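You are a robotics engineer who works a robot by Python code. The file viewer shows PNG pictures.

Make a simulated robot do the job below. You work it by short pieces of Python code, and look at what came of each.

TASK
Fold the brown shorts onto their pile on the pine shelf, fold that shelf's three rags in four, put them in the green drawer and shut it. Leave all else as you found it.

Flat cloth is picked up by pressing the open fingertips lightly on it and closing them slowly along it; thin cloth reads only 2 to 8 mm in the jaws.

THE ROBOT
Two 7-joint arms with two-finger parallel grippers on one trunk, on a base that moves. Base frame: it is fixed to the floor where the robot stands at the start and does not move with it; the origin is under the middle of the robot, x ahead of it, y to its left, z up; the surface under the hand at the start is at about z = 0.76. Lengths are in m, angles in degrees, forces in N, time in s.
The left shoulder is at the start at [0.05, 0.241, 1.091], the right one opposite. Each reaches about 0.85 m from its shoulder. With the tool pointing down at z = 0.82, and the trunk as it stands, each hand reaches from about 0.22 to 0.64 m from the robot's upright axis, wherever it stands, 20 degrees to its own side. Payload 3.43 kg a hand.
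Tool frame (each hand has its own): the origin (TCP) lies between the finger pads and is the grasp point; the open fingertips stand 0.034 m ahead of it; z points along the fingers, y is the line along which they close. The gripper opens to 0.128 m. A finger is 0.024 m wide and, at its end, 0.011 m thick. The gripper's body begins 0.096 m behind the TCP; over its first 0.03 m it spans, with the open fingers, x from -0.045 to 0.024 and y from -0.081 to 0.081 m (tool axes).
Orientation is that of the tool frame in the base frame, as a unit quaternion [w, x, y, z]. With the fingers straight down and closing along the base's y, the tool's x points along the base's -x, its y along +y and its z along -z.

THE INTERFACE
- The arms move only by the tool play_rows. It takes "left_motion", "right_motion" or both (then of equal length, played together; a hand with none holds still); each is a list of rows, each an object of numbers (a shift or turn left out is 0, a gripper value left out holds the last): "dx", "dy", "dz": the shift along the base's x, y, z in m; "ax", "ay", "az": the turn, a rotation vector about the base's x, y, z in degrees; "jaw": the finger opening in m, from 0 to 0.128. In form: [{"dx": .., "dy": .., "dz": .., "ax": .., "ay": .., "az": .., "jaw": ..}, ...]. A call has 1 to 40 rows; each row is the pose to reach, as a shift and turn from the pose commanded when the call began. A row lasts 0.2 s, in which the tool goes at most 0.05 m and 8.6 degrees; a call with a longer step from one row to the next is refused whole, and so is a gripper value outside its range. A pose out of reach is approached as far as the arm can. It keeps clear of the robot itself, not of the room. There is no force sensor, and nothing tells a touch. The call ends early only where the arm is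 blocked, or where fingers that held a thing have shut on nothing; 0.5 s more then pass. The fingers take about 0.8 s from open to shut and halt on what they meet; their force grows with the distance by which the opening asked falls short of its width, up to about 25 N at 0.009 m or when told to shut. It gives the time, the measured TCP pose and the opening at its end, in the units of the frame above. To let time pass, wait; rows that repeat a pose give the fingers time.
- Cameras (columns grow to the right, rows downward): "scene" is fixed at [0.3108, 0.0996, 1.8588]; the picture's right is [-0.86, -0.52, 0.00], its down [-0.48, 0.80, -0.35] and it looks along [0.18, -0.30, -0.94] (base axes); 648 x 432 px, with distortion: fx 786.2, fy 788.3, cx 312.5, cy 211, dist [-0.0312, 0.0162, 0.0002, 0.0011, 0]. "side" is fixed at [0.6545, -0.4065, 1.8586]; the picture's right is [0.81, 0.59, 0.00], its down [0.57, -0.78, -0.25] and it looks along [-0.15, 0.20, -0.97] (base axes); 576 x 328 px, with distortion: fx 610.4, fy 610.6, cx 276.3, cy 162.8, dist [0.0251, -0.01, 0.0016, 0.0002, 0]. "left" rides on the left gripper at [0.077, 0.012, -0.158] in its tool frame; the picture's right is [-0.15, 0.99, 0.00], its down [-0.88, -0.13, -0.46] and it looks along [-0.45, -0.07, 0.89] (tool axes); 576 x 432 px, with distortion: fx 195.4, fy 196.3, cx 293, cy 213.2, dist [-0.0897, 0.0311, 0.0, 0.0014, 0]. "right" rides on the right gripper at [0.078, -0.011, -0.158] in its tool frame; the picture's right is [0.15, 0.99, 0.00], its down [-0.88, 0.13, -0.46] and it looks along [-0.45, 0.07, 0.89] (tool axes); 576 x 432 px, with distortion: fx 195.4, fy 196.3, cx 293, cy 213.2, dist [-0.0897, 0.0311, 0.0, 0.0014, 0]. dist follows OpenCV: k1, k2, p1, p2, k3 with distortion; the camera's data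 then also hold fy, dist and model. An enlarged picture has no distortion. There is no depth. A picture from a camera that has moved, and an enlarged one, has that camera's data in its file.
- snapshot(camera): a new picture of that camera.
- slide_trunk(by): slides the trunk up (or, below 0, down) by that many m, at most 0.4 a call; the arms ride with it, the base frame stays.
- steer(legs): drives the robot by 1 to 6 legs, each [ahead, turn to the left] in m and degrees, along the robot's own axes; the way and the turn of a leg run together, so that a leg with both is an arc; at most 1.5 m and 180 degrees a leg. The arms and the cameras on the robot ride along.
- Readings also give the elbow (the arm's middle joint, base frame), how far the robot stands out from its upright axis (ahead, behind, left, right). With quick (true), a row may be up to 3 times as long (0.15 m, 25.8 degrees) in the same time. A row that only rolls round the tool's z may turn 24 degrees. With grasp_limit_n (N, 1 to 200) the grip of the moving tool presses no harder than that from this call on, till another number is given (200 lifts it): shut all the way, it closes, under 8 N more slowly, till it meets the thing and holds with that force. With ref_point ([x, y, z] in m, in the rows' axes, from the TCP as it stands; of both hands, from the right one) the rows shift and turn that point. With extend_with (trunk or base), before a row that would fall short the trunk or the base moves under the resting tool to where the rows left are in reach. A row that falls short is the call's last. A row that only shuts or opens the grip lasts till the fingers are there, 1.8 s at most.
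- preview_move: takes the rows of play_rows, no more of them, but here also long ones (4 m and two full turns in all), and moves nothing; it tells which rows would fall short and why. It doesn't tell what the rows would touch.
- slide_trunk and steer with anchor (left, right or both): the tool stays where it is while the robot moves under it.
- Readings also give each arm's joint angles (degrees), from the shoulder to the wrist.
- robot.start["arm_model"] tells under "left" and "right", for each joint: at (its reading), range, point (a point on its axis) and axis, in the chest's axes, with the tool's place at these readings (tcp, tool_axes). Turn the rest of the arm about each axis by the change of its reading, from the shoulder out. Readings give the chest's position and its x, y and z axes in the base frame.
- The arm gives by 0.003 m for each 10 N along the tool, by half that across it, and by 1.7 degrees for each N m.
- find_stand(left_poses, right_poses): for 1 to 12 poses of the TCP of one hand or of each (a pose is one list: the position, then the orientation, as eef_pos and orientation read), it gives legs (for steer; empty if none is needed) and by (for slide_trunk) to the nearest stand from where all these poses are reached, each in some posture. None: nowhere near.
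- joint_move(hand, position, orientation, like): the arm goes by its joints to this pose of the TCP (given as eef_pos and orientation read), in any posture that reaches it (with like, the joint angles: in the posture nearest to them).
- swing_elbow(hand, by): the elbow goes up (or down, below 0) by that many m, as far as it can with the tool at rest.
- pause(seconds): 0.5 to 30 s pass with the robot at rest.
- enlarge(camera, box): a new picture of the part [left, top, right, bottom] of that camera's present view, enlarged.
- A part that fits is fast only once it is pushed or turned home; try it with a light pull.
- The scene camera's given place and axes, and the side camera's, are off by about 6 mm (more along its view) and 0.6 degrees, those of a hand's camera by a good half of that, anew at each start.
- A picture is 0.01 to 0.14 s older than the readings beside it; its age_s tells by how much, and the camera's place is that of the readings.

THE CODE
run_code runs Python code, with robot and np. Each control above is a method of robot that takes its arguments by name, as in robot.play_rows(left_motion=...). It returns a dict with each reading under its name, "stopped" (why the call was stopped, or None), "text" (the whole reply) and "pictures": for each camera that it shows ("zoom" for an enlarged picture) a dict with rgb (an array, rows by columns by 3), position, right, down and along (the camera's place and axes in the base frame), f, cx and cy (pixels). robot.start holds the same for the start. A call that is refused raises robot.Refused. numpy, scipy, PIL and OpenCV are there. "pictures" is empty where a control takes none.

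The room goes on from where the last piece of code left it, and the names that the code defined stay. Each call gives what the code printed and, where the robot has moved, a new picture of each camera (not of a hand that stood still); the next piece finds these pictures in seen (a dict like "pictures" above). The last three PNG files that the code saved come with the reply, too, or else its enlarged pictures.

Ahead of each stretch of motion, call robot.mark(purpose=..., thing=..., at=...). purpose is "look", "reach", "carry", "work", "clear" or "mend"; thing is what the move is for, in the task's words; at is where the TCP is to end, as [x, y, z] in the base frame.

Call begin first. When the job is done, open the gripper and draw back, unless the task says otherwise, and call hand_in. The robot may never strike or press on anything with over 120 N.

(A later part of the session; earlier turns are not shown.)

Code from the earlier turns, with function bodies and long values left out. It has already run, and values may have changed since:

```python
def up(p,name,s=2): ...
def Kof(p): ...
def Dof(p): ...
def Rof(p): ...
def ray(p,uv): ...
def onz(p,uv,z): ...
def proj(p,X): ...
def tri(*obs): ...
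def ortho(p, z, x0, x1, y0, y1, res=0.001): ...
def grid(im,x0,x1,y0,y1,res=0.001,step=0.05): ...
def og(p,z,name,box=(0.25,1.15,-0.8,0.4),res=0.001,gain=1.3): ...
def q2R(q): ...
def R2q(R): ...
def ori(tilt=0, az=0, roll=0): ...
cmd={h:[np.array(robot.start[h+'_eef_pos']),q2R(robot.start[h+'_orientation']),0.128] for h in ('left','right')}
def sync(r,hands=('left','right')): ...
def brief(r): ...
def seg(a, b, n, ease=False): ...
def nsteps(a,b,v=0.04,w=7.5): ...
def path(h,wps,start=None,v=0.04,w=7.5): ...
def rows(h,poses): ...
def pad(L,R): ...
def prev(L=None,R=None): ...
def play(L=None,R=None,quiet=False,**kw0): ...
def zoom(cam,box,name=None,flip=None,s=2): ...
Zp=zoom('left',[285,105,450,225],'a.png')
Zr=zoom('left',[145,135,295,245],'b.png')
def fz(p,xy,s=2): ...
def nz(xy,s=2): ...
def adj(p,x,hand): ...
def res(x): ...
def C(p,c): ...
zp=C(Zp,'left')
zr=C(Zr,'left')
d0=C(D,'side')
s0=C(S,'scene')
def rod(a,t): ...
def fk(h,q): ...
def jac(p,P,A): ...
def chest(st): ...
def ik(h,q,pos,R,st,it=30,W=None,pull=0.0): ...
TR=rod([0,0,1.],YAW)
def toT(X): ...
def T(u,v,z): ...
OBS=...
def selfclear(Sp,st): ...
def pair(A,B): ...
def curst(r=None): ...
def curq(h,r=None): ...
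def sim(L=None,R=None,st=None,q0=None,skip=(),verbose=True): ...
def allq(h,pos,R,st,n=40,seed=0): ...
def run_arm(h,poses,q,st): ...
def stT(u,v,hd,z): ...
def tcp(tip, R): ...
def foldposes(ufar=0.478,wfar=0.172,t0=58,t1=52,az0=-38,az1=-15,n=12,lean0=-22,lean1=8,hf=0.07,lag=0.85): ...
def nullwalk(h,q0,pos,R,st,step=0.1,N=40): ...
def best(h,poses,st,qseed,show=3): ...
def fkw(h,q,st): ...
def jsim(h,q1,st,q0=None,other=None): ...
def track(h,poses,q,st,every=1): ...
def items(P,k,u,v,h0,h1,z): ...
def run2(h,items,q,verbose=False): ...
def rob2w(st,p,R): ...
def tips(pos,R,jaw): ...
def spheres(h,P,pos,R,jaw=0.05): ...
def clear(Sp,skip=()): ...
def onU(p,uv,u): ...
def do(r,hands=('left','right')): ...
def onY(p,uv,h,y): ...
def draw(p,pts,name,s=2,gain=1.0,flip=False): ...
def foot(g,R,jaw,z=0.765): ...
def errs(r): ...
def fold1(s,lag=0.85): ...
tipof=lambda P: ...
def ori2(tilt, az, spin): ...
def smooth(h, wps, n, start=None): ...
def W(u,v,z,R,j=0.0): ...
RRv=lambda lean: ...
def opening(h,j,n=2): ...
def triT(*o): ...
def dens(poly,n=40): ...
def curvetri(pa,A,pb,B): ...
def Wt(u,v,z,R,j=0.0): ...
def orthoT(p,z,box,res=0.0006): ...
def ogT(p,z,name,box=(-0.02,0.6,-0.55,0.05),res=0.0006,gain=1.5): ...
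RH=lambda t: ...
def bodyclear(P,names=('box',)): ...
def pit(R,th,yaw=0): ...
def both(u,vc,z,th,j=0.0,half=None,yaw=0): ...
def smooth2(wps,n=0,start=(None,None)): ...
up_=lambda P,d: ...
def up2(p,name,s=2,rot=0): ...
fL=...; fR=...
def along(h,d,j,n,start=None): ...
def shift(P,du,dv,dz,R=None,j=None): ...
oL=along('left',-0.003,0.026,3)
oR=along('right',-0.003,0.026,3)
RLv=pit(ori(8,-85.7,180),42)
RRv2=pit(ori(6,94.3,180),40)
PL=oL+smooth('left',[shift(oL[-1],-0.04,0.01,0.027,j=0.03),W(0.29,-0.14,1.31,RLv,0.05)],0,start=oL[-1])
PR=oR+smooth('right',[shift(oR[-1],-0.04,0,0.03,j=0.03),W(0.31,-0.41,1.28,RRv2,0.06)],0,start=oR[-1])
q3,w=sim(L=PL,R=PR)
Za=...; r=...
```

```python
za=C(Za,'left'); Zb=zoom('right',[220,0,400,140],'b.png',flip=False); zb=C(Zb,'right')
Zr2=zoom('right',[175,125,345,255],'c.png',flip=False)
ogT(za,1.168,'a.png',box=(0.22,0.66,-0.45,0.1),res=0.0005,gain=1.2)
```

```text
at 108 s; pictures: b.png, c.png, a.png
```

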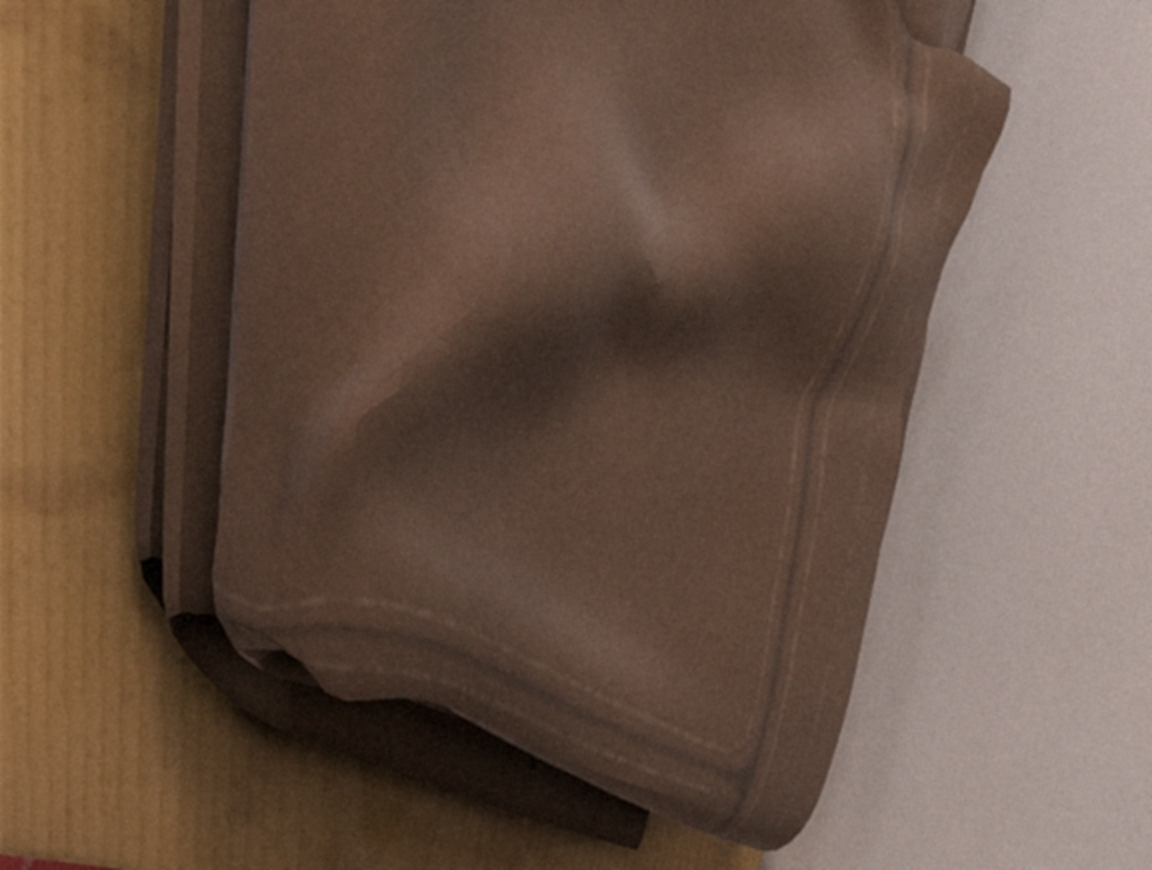

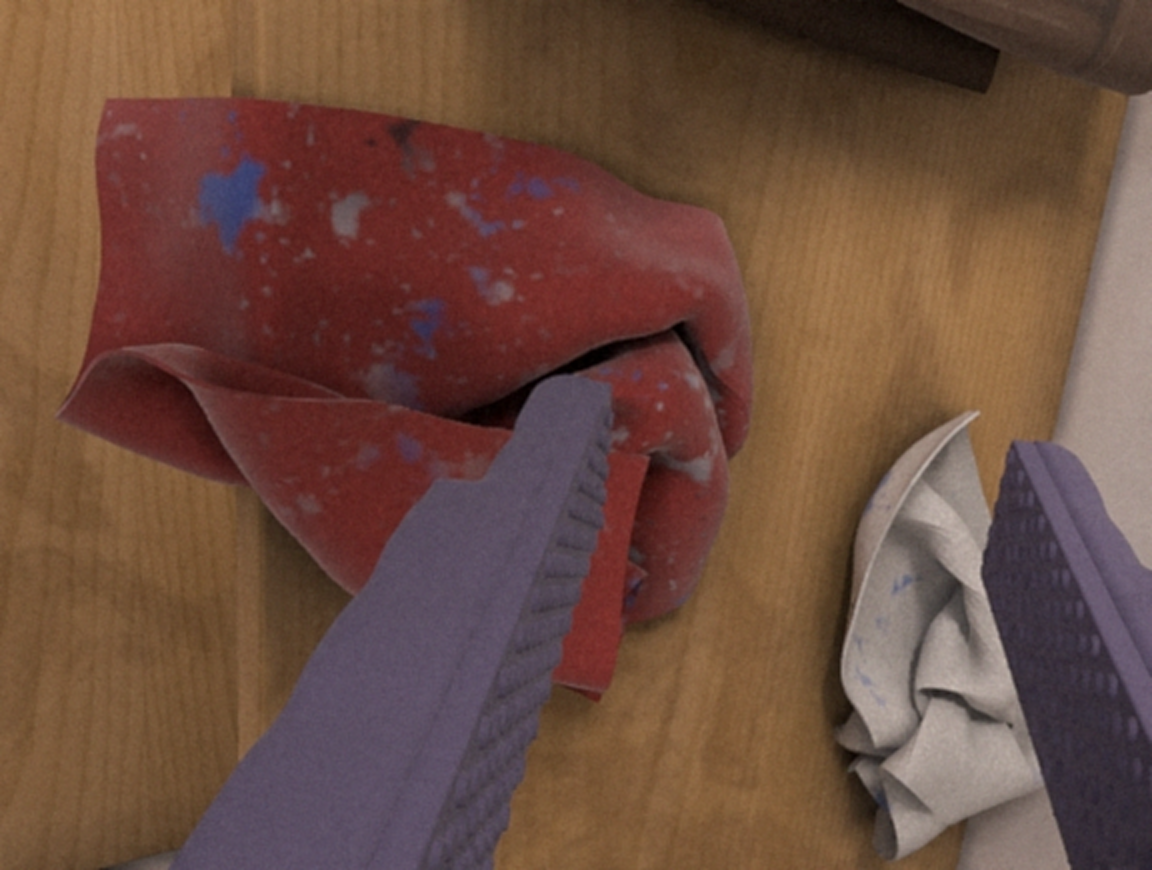

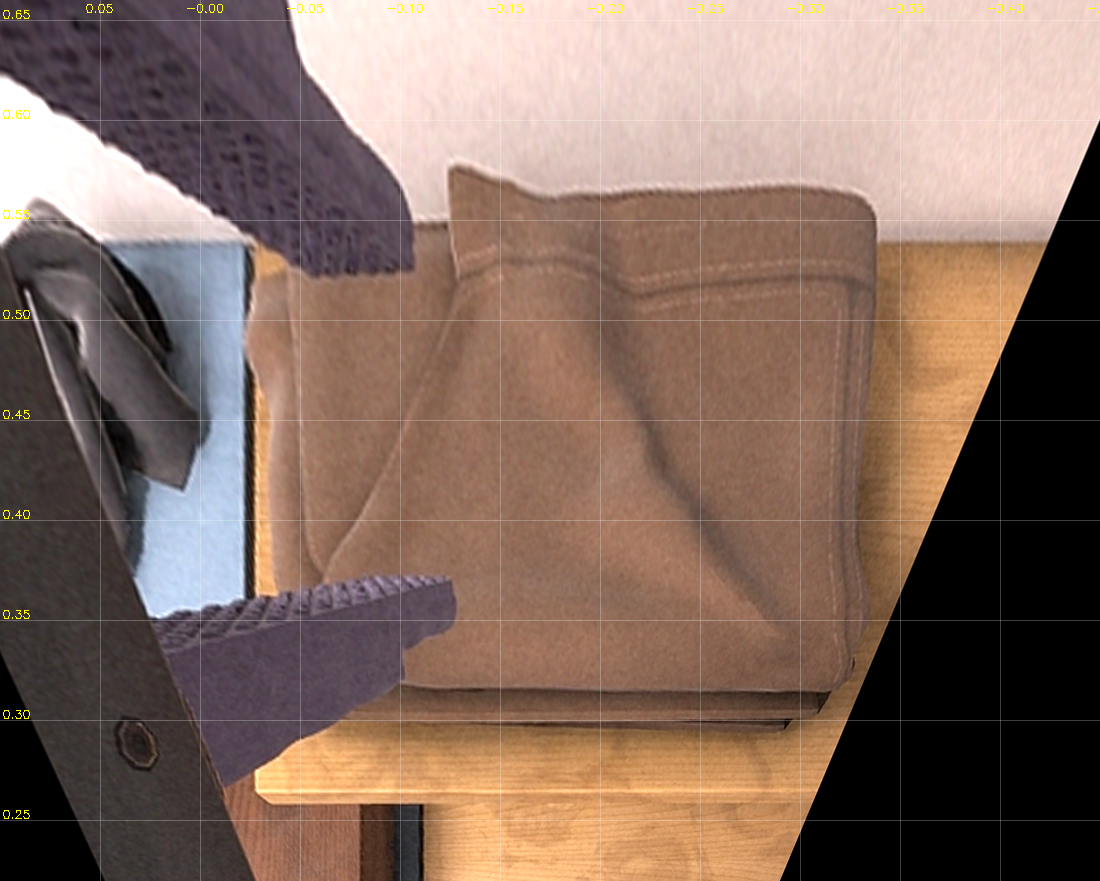

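```python
print('waist R',triT((za,nz((366,180))),(zb,nz((790,845)))),'waist L',triT((za,nz((413,513))),(zb,nz((1010,90)))))
zr2=C(Zr2,'right'); Zsr=zoom('side',[310,180,470,328],'a.png'); zsr=C(Zsr,'side'); Zc=zoom('scene',[130,0,270,95],'b.png'); zc=C(Zc,'scene')
print('A',triT((zr2,nz((107,100))),(zr,fz(Zr,(268,762))),(s0,(203,82))))
print('turn',triT((zr2,nz((60,415))),(zr,fz(Zr,(484,660))),(s0,(245,30)),(d0,(319,222))))
print('B',triT((zr2,nz((648,455))),(zr,fz(Zr,(270,352))),(d0,(414,274))))
print('B2',triT((zr2,nz((607,690))),(zr,fz(Zr,(415,295))),(d0,(380,313))))
print('edge mid',triT((zr2,nz((195,390))),(zr,fz(Zr,(410,548))),(d0,(340,245))))
print('shelf face',onU(zp,fz(Zp,(1152,468)),0.283),onU(zp,fz(Zp,(1152,520)),0.283),onU(zr,fz(Zr,(0,690)),0.283),onU(zr,fz(Zr,(0,745)),0.283),onU(zr,fz(Zr,(700,455)),0.283),onU(zr,fz(Zr,(700,487)),0.283))
print('shelf edge',triT((zr2,nz((250,700))),(zr,fz(Zr,(560,495)))),toT(onz(zr2,nz((262,40)),1.117)),toT(onz(d0,(294,328),1.117)))
print('white corner',triT((zr2,nz((977,412))),(zr,fz(Zr,(97,262)))))
```

```text
waist R (array([ 0.5269, -0.3285,  1.1836]), array([0.0002, 0.0002])) waist L (array([ 0.5293, -0.131 ,  1.1987]), array([0.0008, 0.0008]))
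A (array([ 0.2606, -0.3735,  1.0797]), array([0.0017, 0.0017, 0.002 ]))
turn (array([ 0.2428, -0.4427,  1.1027]), array([0.0021, 0.0013, 0.001 , 0.001 ]))
B (array([ 0.3673, -0.4444,  1.16  ]), array([0.0027, 0.0014, 0.0015]))
B2 (array([ 0.3541, -0.5037,  1.1729]), array([0.0014, 0.0016, 0.0011]))
edge mid (array([ 0.2773, -0.445 ,  1.1145]), array([0.0146, 0.0084, 0.0108]))
shelf face [ 0.283  -0.3209  1.1217] [ 0.283  -0.319   1.1006] [ 0.283  -0.2959  1.1213] [ 0.283  -0.2938  1.1014] [ 0.283  -0.5757  1.1168] [ 0.283  -0.5771  1.1027]
shelf edge (array([ 0.2774, -0.5091,  1.1246]), array([0.003, 0.003])) [ 0.283  -0.3535  1.117 ] [ 0.284  -0.5683  1.117 ]
white corner (array([ 0.5052, -0.4376,  1.1544]), array([0.0011, 0.0011]))
at 108 s; pictures: a.png, b.png
```

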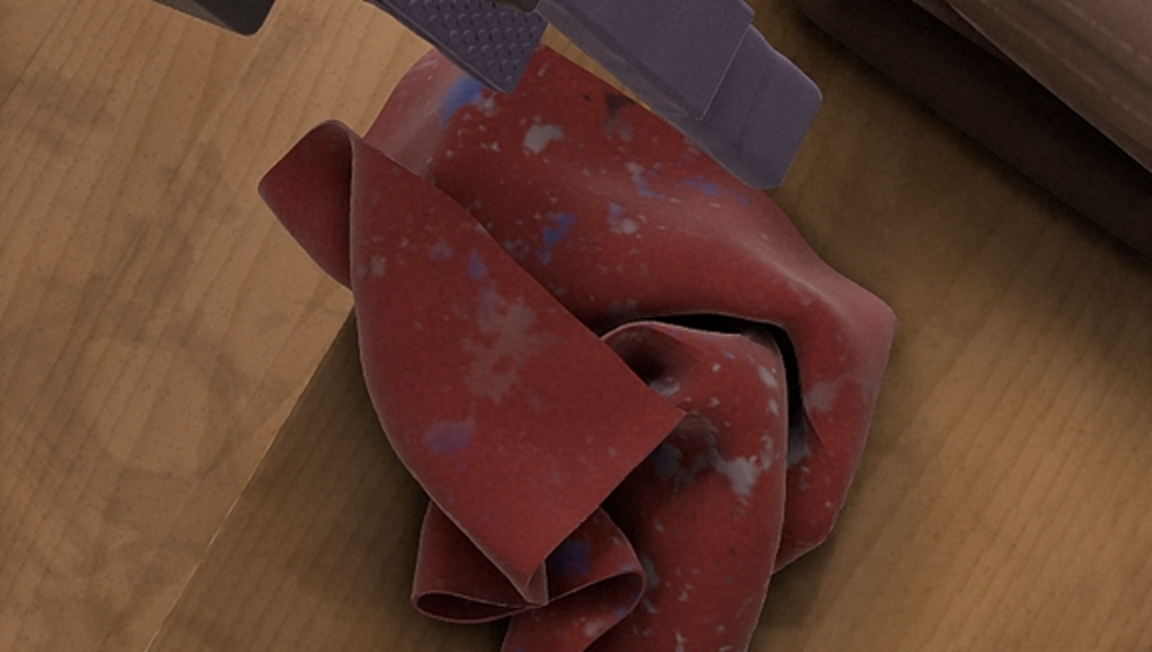

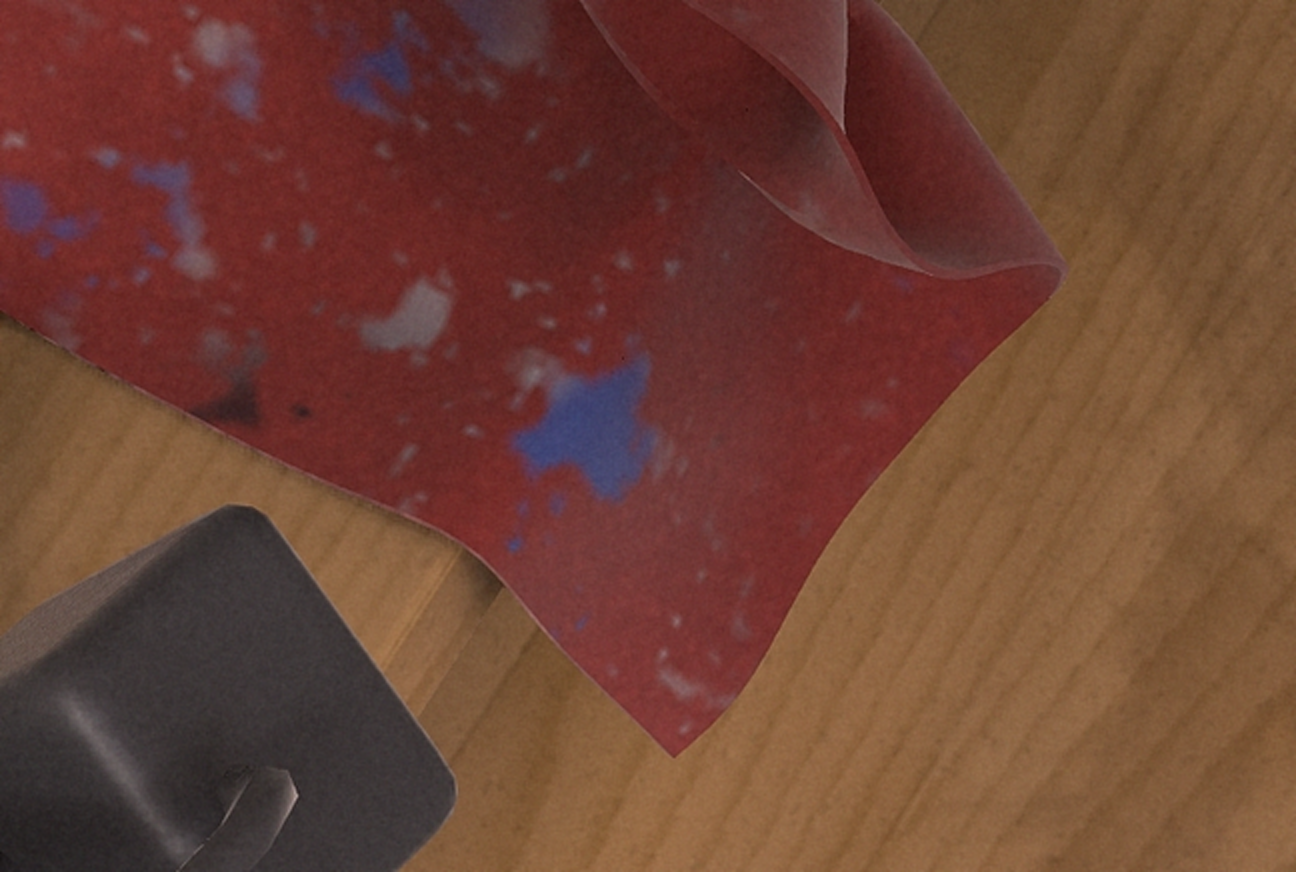

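```python
del OBS['red']; OBS['shelf']=([0.282,-0.8,1.100],[0.6,0.01,1.12]); OBS['pile']=([0.305,-0.34,1.11],[0.58,-0.02,1.185])
OBS['purple']=([0.30,-0.79,1.11],[0.45,-0.63,1.175])
RL_=lambda lean,th,yaw=0: pit(ori(lean,-85.7,180),th,yaw)
RR_=lambda lean,th,yaw=0: pit(ori(lean,94.3,180),th,yaw)
RA=RL_(55,150); print(RA.apply([0,0,1])@TR,RA.apply([0,1,0])@TR)
gA=W(0.267,-0.392,1.090,RA,0.03); hA=(gA[0]-RA.apply([0,0,0.05]),RA,0.03)
PL=smooth('left',[W(0.21,-0.2,1.22,RL_(30,75),0.04),W(0.21,-0.29,1.09,RL_(50,125),0.03),hA],0)
for RB in (ori(35,-86,90),ori(35,-100,90),ori(35,-86,-90)):
    print('cam side',RB.apply([1,0,0])@TR)
    gB=W(0.342,-0.459,1.149,RB,0.04); hB=(gB[0]-RB.apply([0,0,0.04]),RB,0.04)
    PR=smooth('right',[hB],len(PL))
    q1,w=sim(L=PL+seg(hA,gA,3),R=PR+seg(hB,gB,3))
```

```text
[ 0.2868 -0.8192  0.4967] [ 0.866 -0.    -0.5  ]
cam side [-1.      0.0052 -0.    ]
{'l.step': (-66.228, 7), 'l.err': (-0.065, 7), 'l.lim': (1.869, 8), 'l.shelf': (0.014, 21), 'l.pile': (0.048, 20), 'l.self': (-0.025, 9), 'r.step': (-20.16, 17), 'r.err': (-0.084, 18), 'r.lim': (1.146, 19), 'r.shelf': (0.012, 21), 'r.pile': (0.03, 21)} n 22
  q {'left': array([  46.,   10.,  -72.,   67., -152.,  -41., -123.]), 'right': array([ 109.,   -8., -118.,   18.,  -90.,  109., -167.])}
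cam side [-0.969  0.247 -0.   ]
{'l.step': (-66.228, 7), 'l.err': (-0.065, 7), 'l.lim': (1.869, 8), 'l.shelf': (0.014, 21), 'l.pile': (0.048, 20), 'l.self': (-0.025, 9), 'r.step': (-21.716, 11), 'r.err': (-0.167, 18), 'r.lim': (1.146, 21), 'r.shelf': (0.012, 21), 'r.pile': (0.03, 21)} n 22
  q {'left': array([  46.,   10.,  -72.,   67., -152.,  -41., -123.]), 'right': array([  98.,   -2.,  -95.,   18., -103.,  114., -141.])}
cam side [ 1.     -0.0052 -0.    ]
{'l.step': (-66.228, 7), 'l.err': (-0.065, 7), 'l.lim': (1.869, 8), 'l.shelf': (0.014, 21), 'l.pile': (0.048, 20), 'l.self': (-0.025, 9), 'r.err': (-0.018, 18), 'r.lim': (1.787, 18), 'r.shelf': (0.012, 21), 'r.pile': (0.03, 21)} n 22
  q {'left': array([  46.,   10.,  -72.,   67., -152.,  -41., -123.]), 'right': array([ 107.,  -11., -122.,   12.,  -87.,  109.,    9.])}
at 108 s; pictures: none, as the robot has not moved
```

```python
for lean,pt in ((55,150),(65,150),(70,145)):
  RA=RL_(lean,pt); gA=W(0.267,-0.392,1.090,RA,0.03); hA=(gA[0]-RA.apply([0,0,0.05]),RA,0.03)
  for k,wps in enumerate(([W(0.24,-0.26,1.25,RL_(lean-5,60),0.04),W(0.225,-0.32,1.12,RL_(lean+3,115),0.03),hA],[W(0.22,-0.27,1.20,RL_(lean,42),0.04),W(0.21,-0.33,1.07,RL_(lean+8,85),0.03),hA])):
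    PL=smooth('left',wps,0); print(lean,pt,k); q1,w=sim(L=PL+seg(hA,gA,3))
for RB in (ori(35,-65,90),ori(35,-65,-90)):
    print('cam side',RB.apply([1,0,0])@TR)
    gB=W(0.345,-0.459,1.149,RB,0.04); hB=(gB[0]-RB.apply([0,0,0.04]),RB,0.04)
    PR=smooth('right',[hB],0)
    q1,w=sim(R=PR+seg(hB,gB,3))
```

```text
55 150 0
{'l.step': (-26.611, 10), 'l.lim': (3.128, 14), 'l.shelf': (0.014, 24), 'l.box': (0.048, 21), 'l.pile': (0.048, 23)} n 25
  q {'left': array([  44.,    9.,  -67.,   67., -160.,  -40., -119.]), 'right': array([111.,  40., -70.,  90., -99.,  92., -45.])}
55 150 1
{'l.step': (-23.198, 8), 'l.lim': (1.838, 17), 'l.shelf': (0.014, 27), 'l.box': (0.048, 24), 'l.pile': (0.048, 26)} n 28
  q {'left': array([  43.,    9.,  -65.,   67., -162.,  -40., -118.]), 'right': array([111.,  40., -70.,  90., -99.,  92., -45.])}
65 150 0
{'l.lim': (1.937, 23), 'l.shelf': (0.013, 26), 'l.pile': (0.043, 25)} n 27
  q {'left': array([  52.,   15.,  -73.,   71., -162.,  -35., -109.]), 'right': array([111.,  40., -70.,  90., -99.,  92., -45.])}
65 150 1
{'l.step': (-20.678, 11), 'l.lim': (3.083, 26), 'l.shelf': (0.013, 29), 'l.pile': (0.043, 28)} n 30
  q {'left': array([  52.,   15.,  -74.,   71., -161.,  -35., -110.]), 'right': array([111.,  40., -70.,  90., -99.,  92., -45.])}
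70 145 0
{'l.lim': (3.72, 23), 'l.shelf': (0.013, 26), 'l.pile': (0.042, 25)} n 27
  q {'left': array([  57.,   18.,  -78.,   74., -160.,  -31., -102.]), 'right': array([111.,  40., -70.,  90., -99.,  92., -45.])}
70 145 1
{'l.step': (-23.734, 20), 'l.err': (-0.243, 29), 'l.lim': (2.018, 29), 'l.shelf': (0.013, 29), 'l.pile': (0.042, 28)} n 30
  q {'left': array([  38.,   23.,  -39.,  115.,  -83.,   22., -170.]), 'right': array([111.,  40., -70.,  90., -99.,  92., -45.])}
cam side [-0.9354 -0.3535 -0.    ]
{'r.lim': (2.595, 20), 'r.shelf': (0.012, 23), 'r.pile': (0.03, 23)} n 24
  q {'left': array([ 141.,   27., -104.,   91.,  -80.,   75.,  -27.]), 'right': array([ 109.,   10.,  -98.,   53., -106.,  107., -168.])}
cam side [ 0.9354  0.3535 -0.    ]
{'r.lim': (2.052, 11), 'r.shelf': (0.012, 14), 'r.pile': (0.03, 14)} n 15
  q {'left': array([ 141.,   27., -104.,   91.,  -80.,   75.,  -27.]), 'right': array([ 107.,   10.,  -92.,   53., -112.,  110.,   11.])}
at 108 s; pictures: none, as the robot has not moved
```

```python
RA=RL_(68,145); gA=W(0.266,-0.395,1.089,RA,0.032); hA=(gA[0]-RA.apply([0,0,0.045]),RA,0.032)
PL=smooth('left',[W(0.24,-0.26,1.25,RL_(62,60),0.04),W(0.225,-0.32,1.12,RL_(70,115),0.032),hA],0)
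RB=ori(30,-65,-90); gB=W(0.345,-0.459,1.149,RB,0.04); hB=(gB[0]-RB.apply([0,0,0.04]),RB,0.04)
PR=smooth('right',[W(0.32,-0.45,1.24,ori(25,-30,-115),0.045),hB],len(PL))
q1,w=sim(L=PL+seg(hA,gA,3),R=PR+seg(hB,gB,3)); r=prev(L=PL+seg(hA,gA,3),R=PR+seg(hB,gB,3)); print(w['pair'],[bodyclear(p,('shelf',))['shelf'] for p in PL[::3]+[gA]])
```

```text
{'l.lim': (2.026, 22), 'l.shelf': (0.015, 25), 'l.pile': (0.046, 23), 'r.lim': (2.197, 22), 'r.shelf': (0.014, 25), 'r.pile': (0.041, 25)} n 26
  q {'left': array([  54.,   16.,  -75.,   74., -162.,  -31., -103.]), 'right': array([ 106.,   11.,  -89.,   50., -111.,  110.,    8.])}
every row is in reach
(0.079, 25) [0.257, 0.222, 0.176, 0.127, 0.087, 0.055, 0.047, 0.04, 0.027]
at 108 s; pictures: scene, side
```

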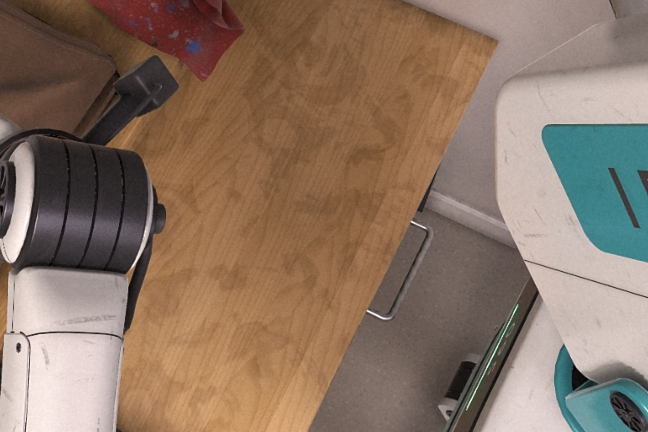

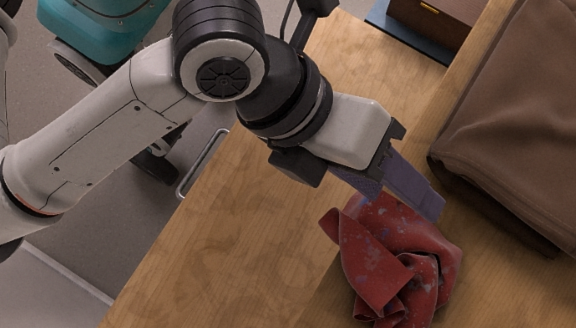

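```python
robot.mark(purpose='reach',thing='red rag',at=[float(a) for a in gA[0]])
r=play(L=PL,R=PR); errs(r)
Za=zoom('left',[200,110,380,245],'a.png',flip=False)
Zb=zoom('right',[200,110,380,245],'b.png',flip=False)
```

```text
t 113.3 stopped None base [0.092, -0.0794, 1.5] chest [0.089, -0.0802, 1.2254] out [0.68, 0.28, 0.42, 0.33]
  left [0.6223, -0.1642, 1.0662] z_t [ 0.29 -0.91  0.31] gap 0.0329 elbow [0.371, 0.277, 1.063] q [55.4, 24.2, -81.3, 79.5, -151.4, -34.4, -110.4]
  right [0.713, -0.2609, 1.215] z_t [ 0.21 -0.45 -0.87] gap 0.0406 elbow [0.428, -0.329, 1.354] q [115.3, 6.7, -102.4, 45.8, -95.8, 107.1, 7.6]
left meas-cmd [-0.0001 -0.      0.0014] [-0.1 -0.   0.1]
right meas-cmd [ 0.0002 -0.0006  0.0019] [ 0.1  0.  -0. ]
at 113 s; pictures: scene, right, left, side, a.png, b.png
```

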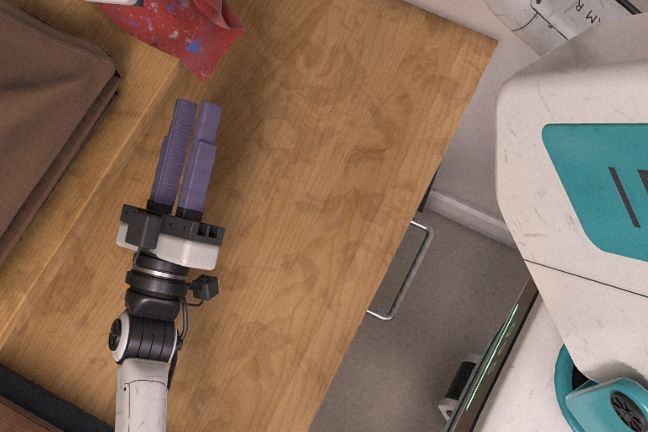

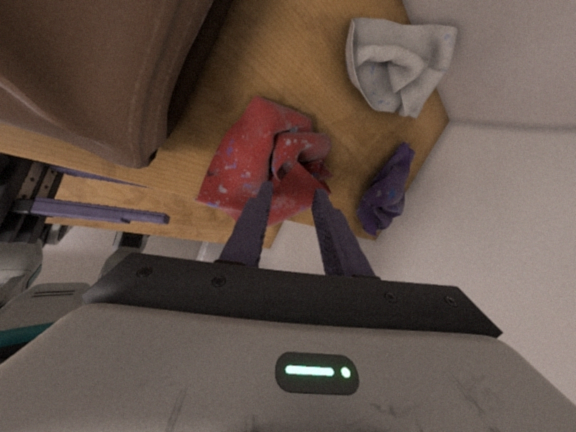

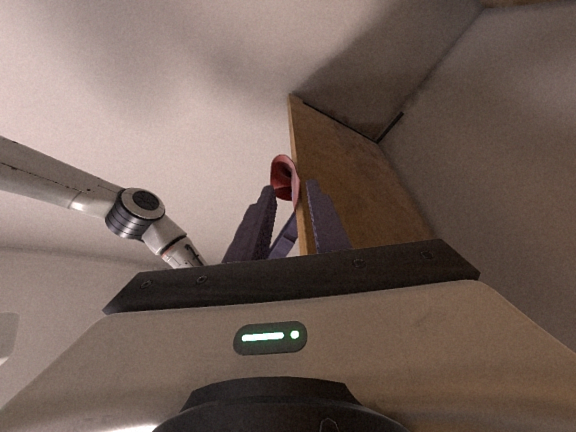

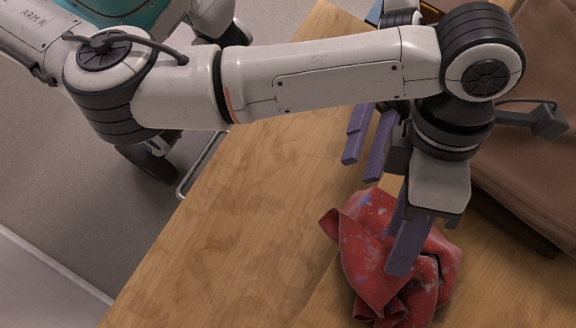

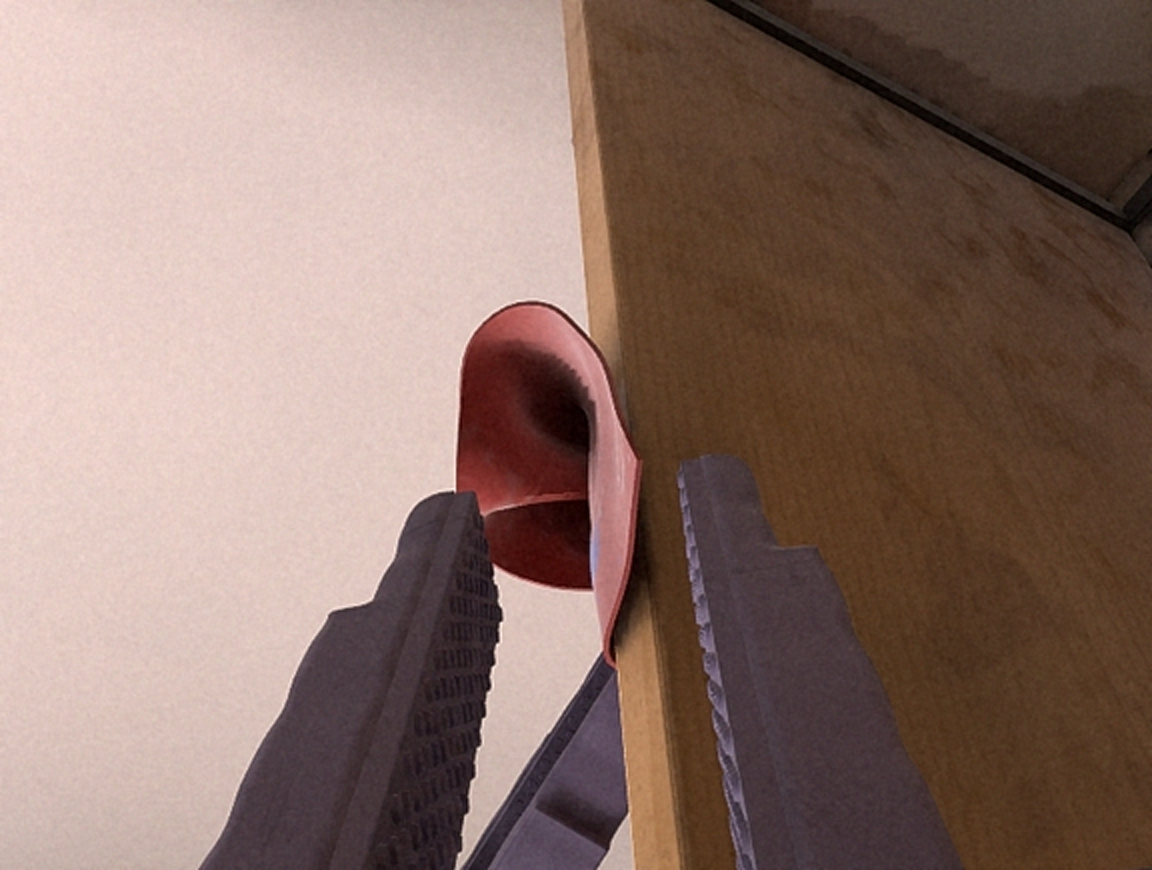

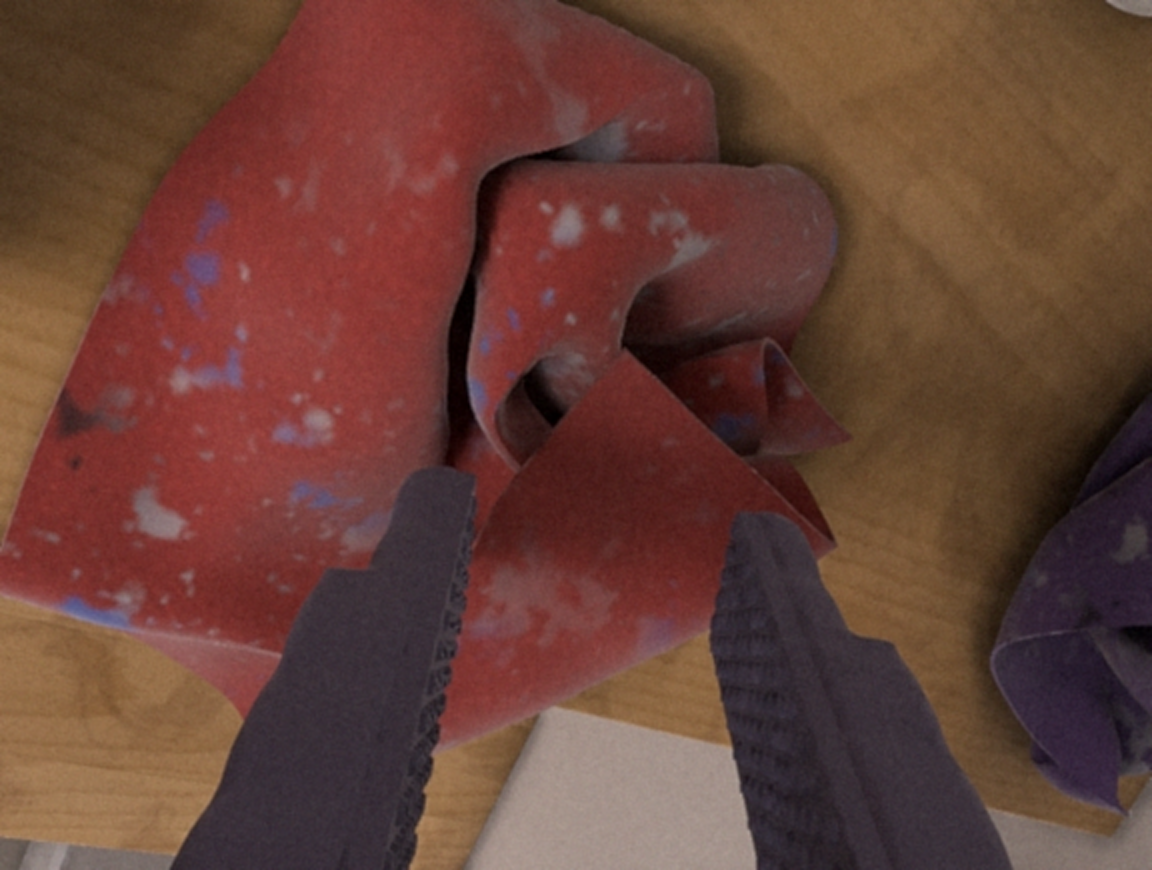

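```python
import inspect
print(cmd)
print(hA,gA,hB,gB)
for c in ['scene','side','left','right']:
    p=robot.snapshot(camera=c)['pictures'][c]
    seen[c]=p
from PIL import Image
Image.fromarray(seen['right']['rgb']).resize((1152,864),Image.LANCZOS).save('a.png')
Image.fromarray(seen['left']['rgb']).resize((1152,864),Image.LANCZOS).save('b.png')
Image.fromarray(seen['side']['rgb']).resize((1152,656),Image.LANCZOS).save('c.png')
```

```text
<lambda> (lean, th, yaw=0)
<lambda> (lean, th, yaw=0)
{'left': [array([ 0.6224, -0.1642,  1.0648]), Rotation.from_matrix(array([[-0.5022,  0.8168,  0.2838],
                            [-0.4134,  0.0614, -0.9085],
                            [-0.7595, -0.5736,  0.3069]])), 0.032], 'right': [array([ 0.7128, -0.2603,  1.2131]), Rotation.from_matrix(array([[ 0.9063,  0.366 ,  0.2113],
                            [ 0.4226, -0.7849, -0.4532],
                            [-0.    ,  0.5   , -0.866 ]])), 0.04]}
(array([ 0.6224, -0.1642,  1.0648]), Rotation.from_matrix(array([[-0.5022,  0.8168,  0.2838],
                            [-0.4134,  0.0614, -0.9085],
                            [-0.7595, -0.5736,  0.3069]])), 0.032) (array([ 0.6352, -0.2051,  1.0786]), Rotation.from_matrix(array([[-0.5022,  0.8168,  0.2838],
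                            [-0.4134,  0.0614, -0.9085],
                            [-0.7595, -0.5736,  0.3069]])), 0.032) (array([ 0.7128, -0.2603,  1.2131]), Rotation.from_matrix(array([[ 0.9063,  0.366 ,  0.2113],
                            [ 0.4226, -0.7849, -0.4532],
                            [-0.    ,  0.5   , -0.866 ]])), 0.04) (array([ 0.7213, -0.2784,  1.1784]), Rotation.from_matrix(array([[ 0.9063,  0.366 ,  0.2113],
                            [ 0.4226, -0.7849, -0.4532],
                            [-0.    ,  0.5   , -0.866 ]])), 0.04)
at 113 s; pictures: a.png, b.png, c.png
```

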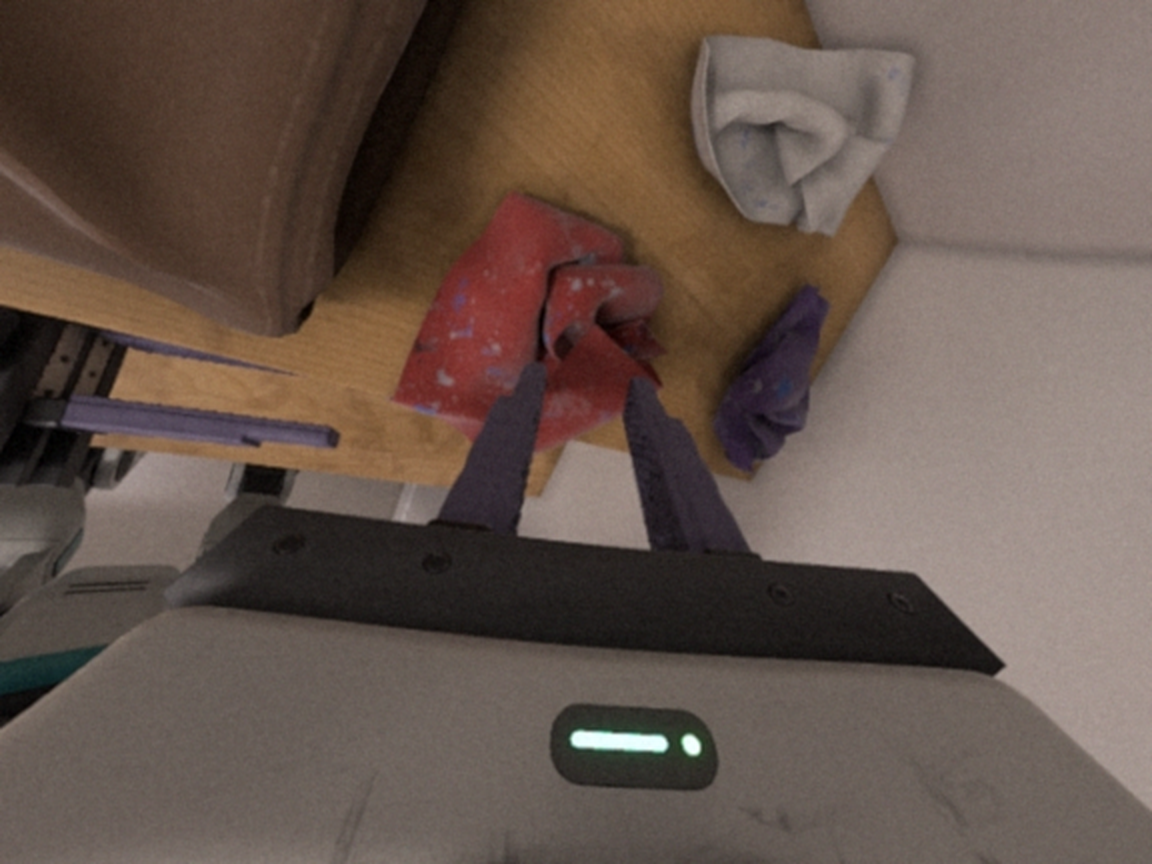

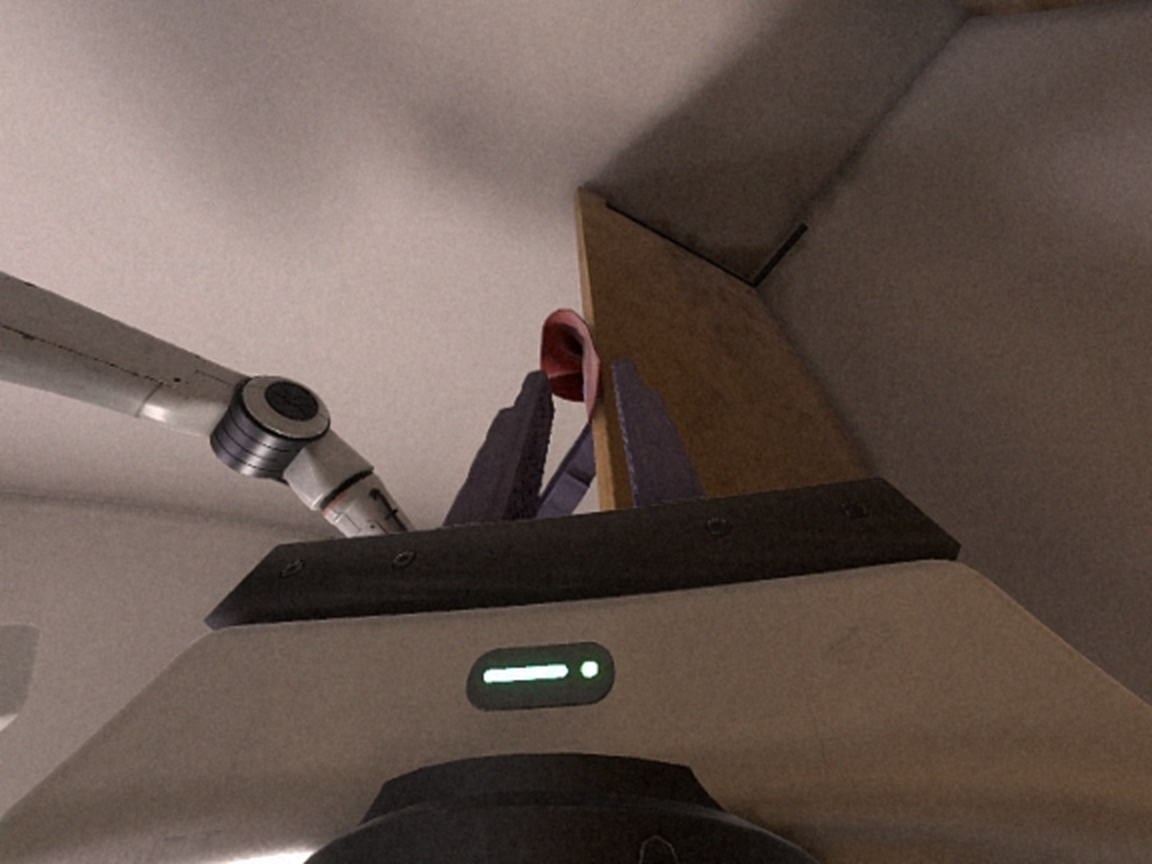

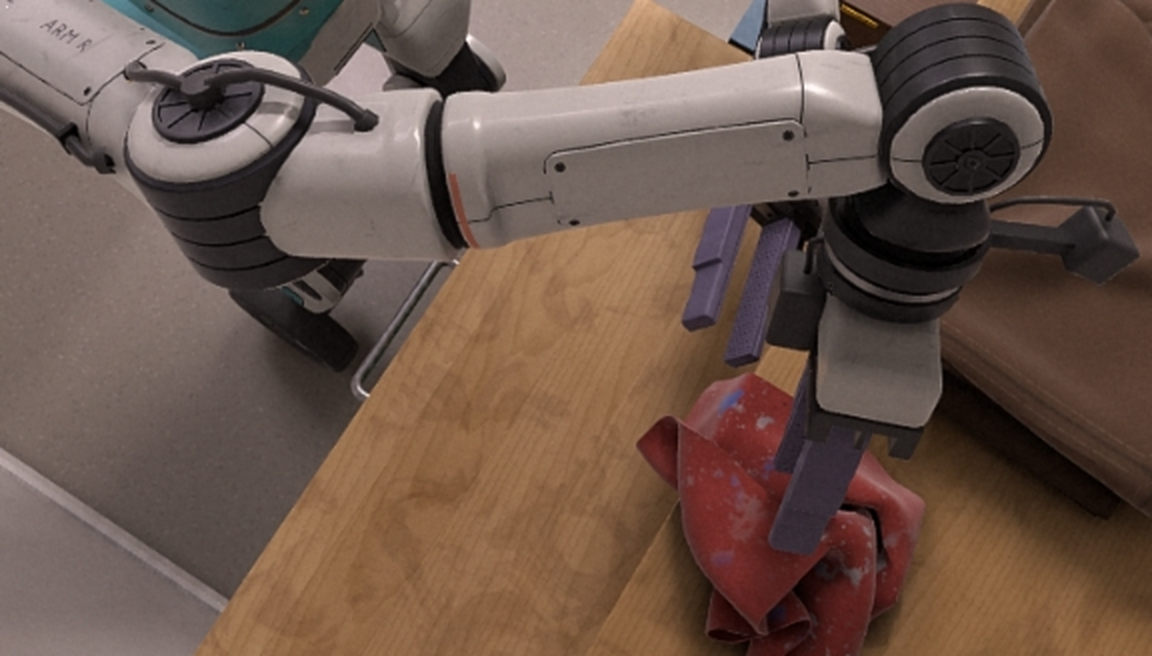

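```python
Zw1=zoom('right',[336,10,472,122],'a.png',flip=False)
Zp1=zoom('right',[320,134,456,246],'b.png',flip=False)
Zr1=zoom('right',[186,92,362,234],'c.png',flip=False)
```

```text
at 113 s; pictures: a.png, b.png, c.png
```

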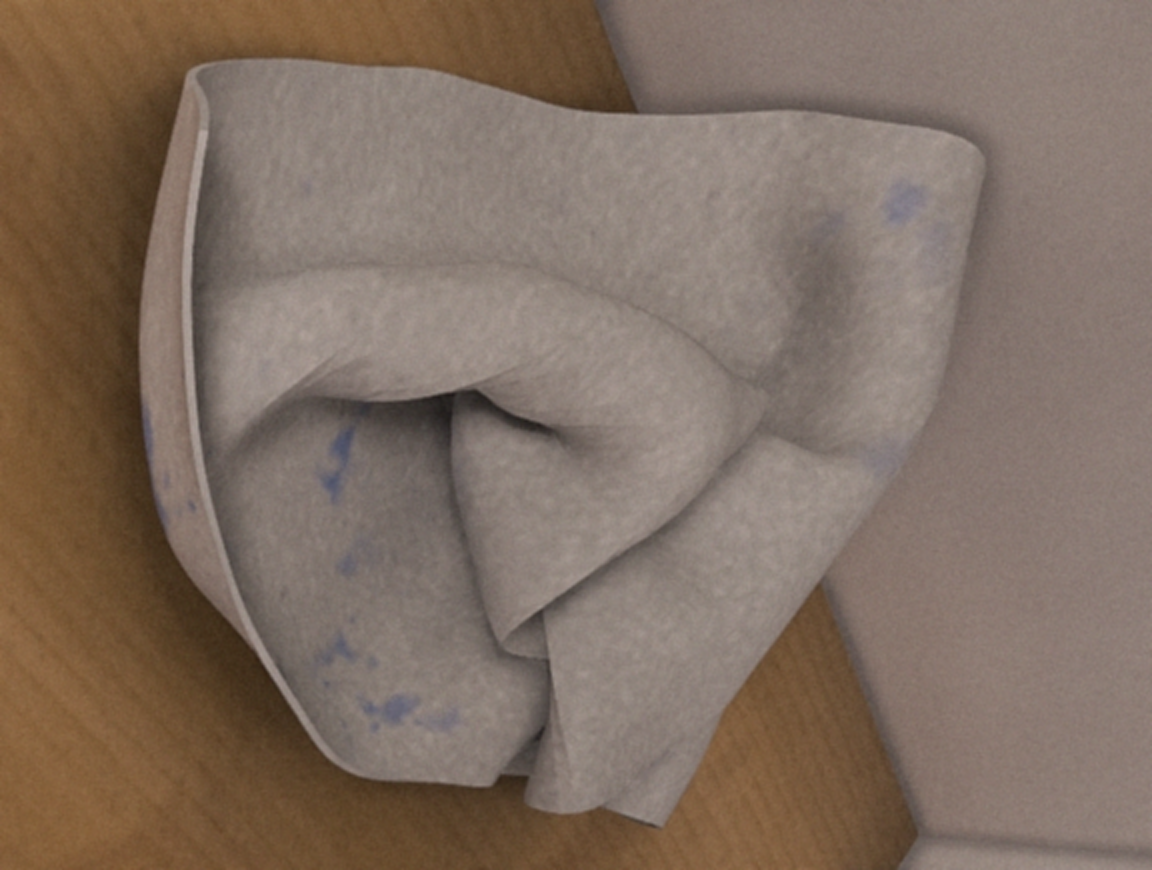

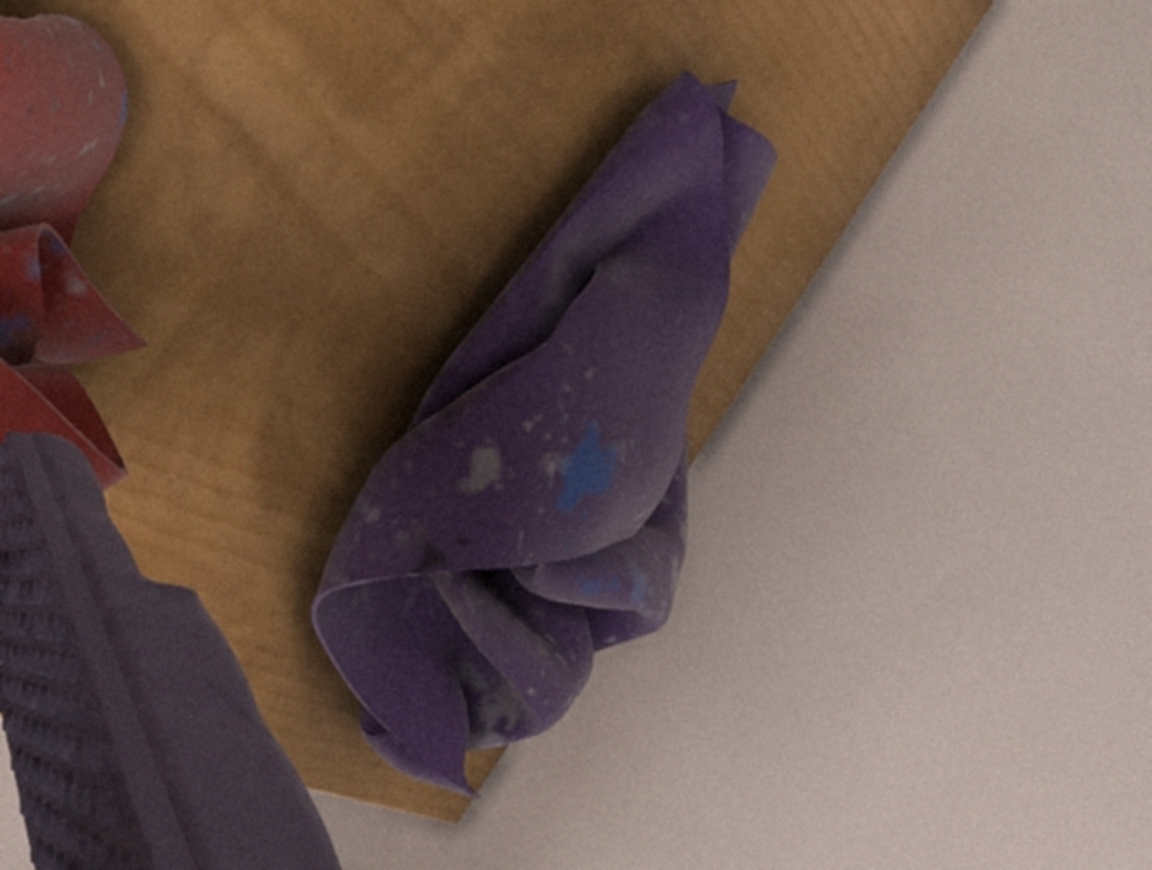

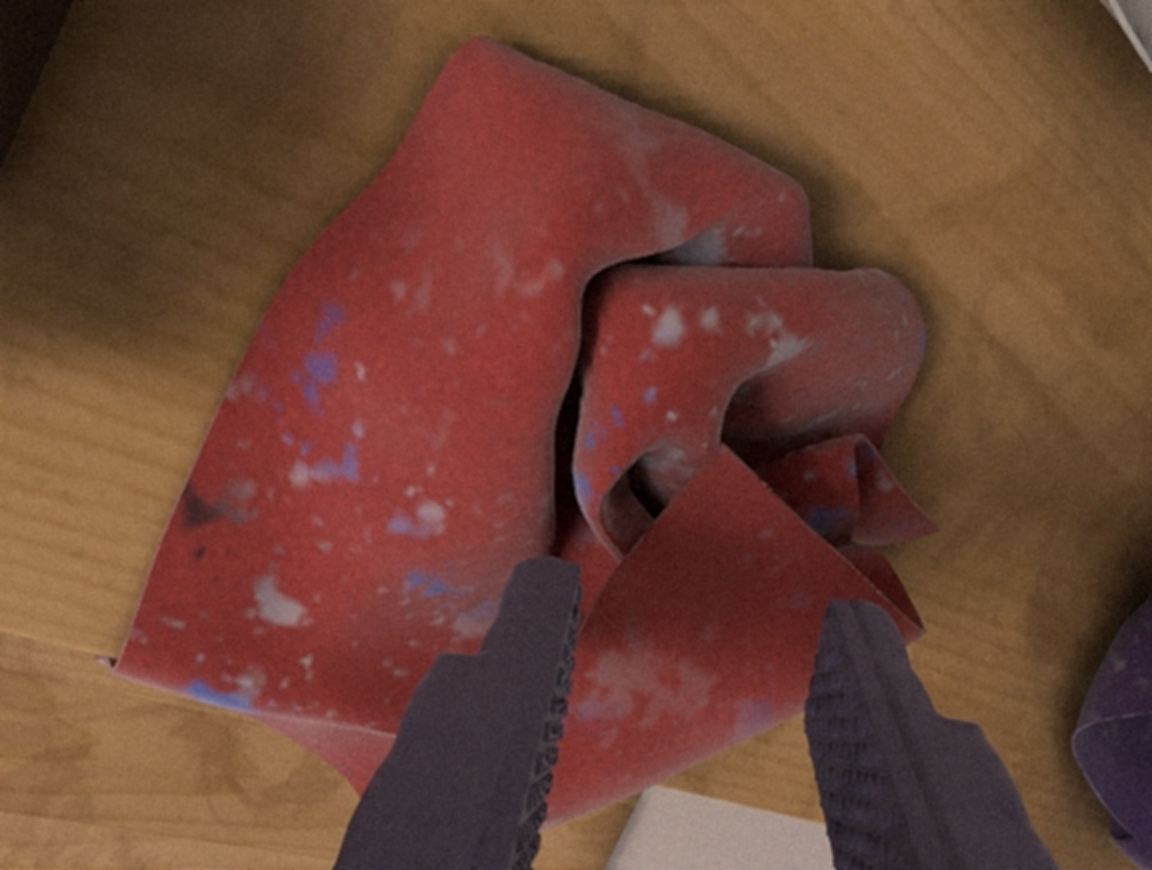

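```python
robot.mark(purpose='reach',thing='red rag',at=[float(x) for x in gB[0]])
r=play(L=seg(hA,gA,3),R=seg(hB,gB,3))
Za=zoom('left',[236,130,346,230],'a.png',flip=False)
Zb=zoom('right',[216,120,362,240],'b.png',flip=False)
Zc=zoom('side',[300,160,490,328],'c.png')
```

```text
t 114.7 stopped None base [0.092, -0.0794, 1.5] chest [0.089, -0.0803, 1.2267] out [0.68, 0.28, 0.38, 0.35]
  left [0.6352, -0.2048, 1.0797] z_t [ 0.29 -0.91  0.31] gap 0.0329 elbow [0.394, 0.244, 1.079] q [60.4, 17.6, -86.0, 74.2, -143.2, -33.9, -114.8]
  right [0.7215, -0.2793, 1.1803] z_t [ 0.21 -0.45 -0.87] gap 0.0367 elbow [0.433, -0.35, 1.34] q [112.4, 10.4, -103.5, 50.3, -97.1, 103.8, 9.6]
at 115 s; pictures: scene, right, left, side, a.png, b.png, c.png
```

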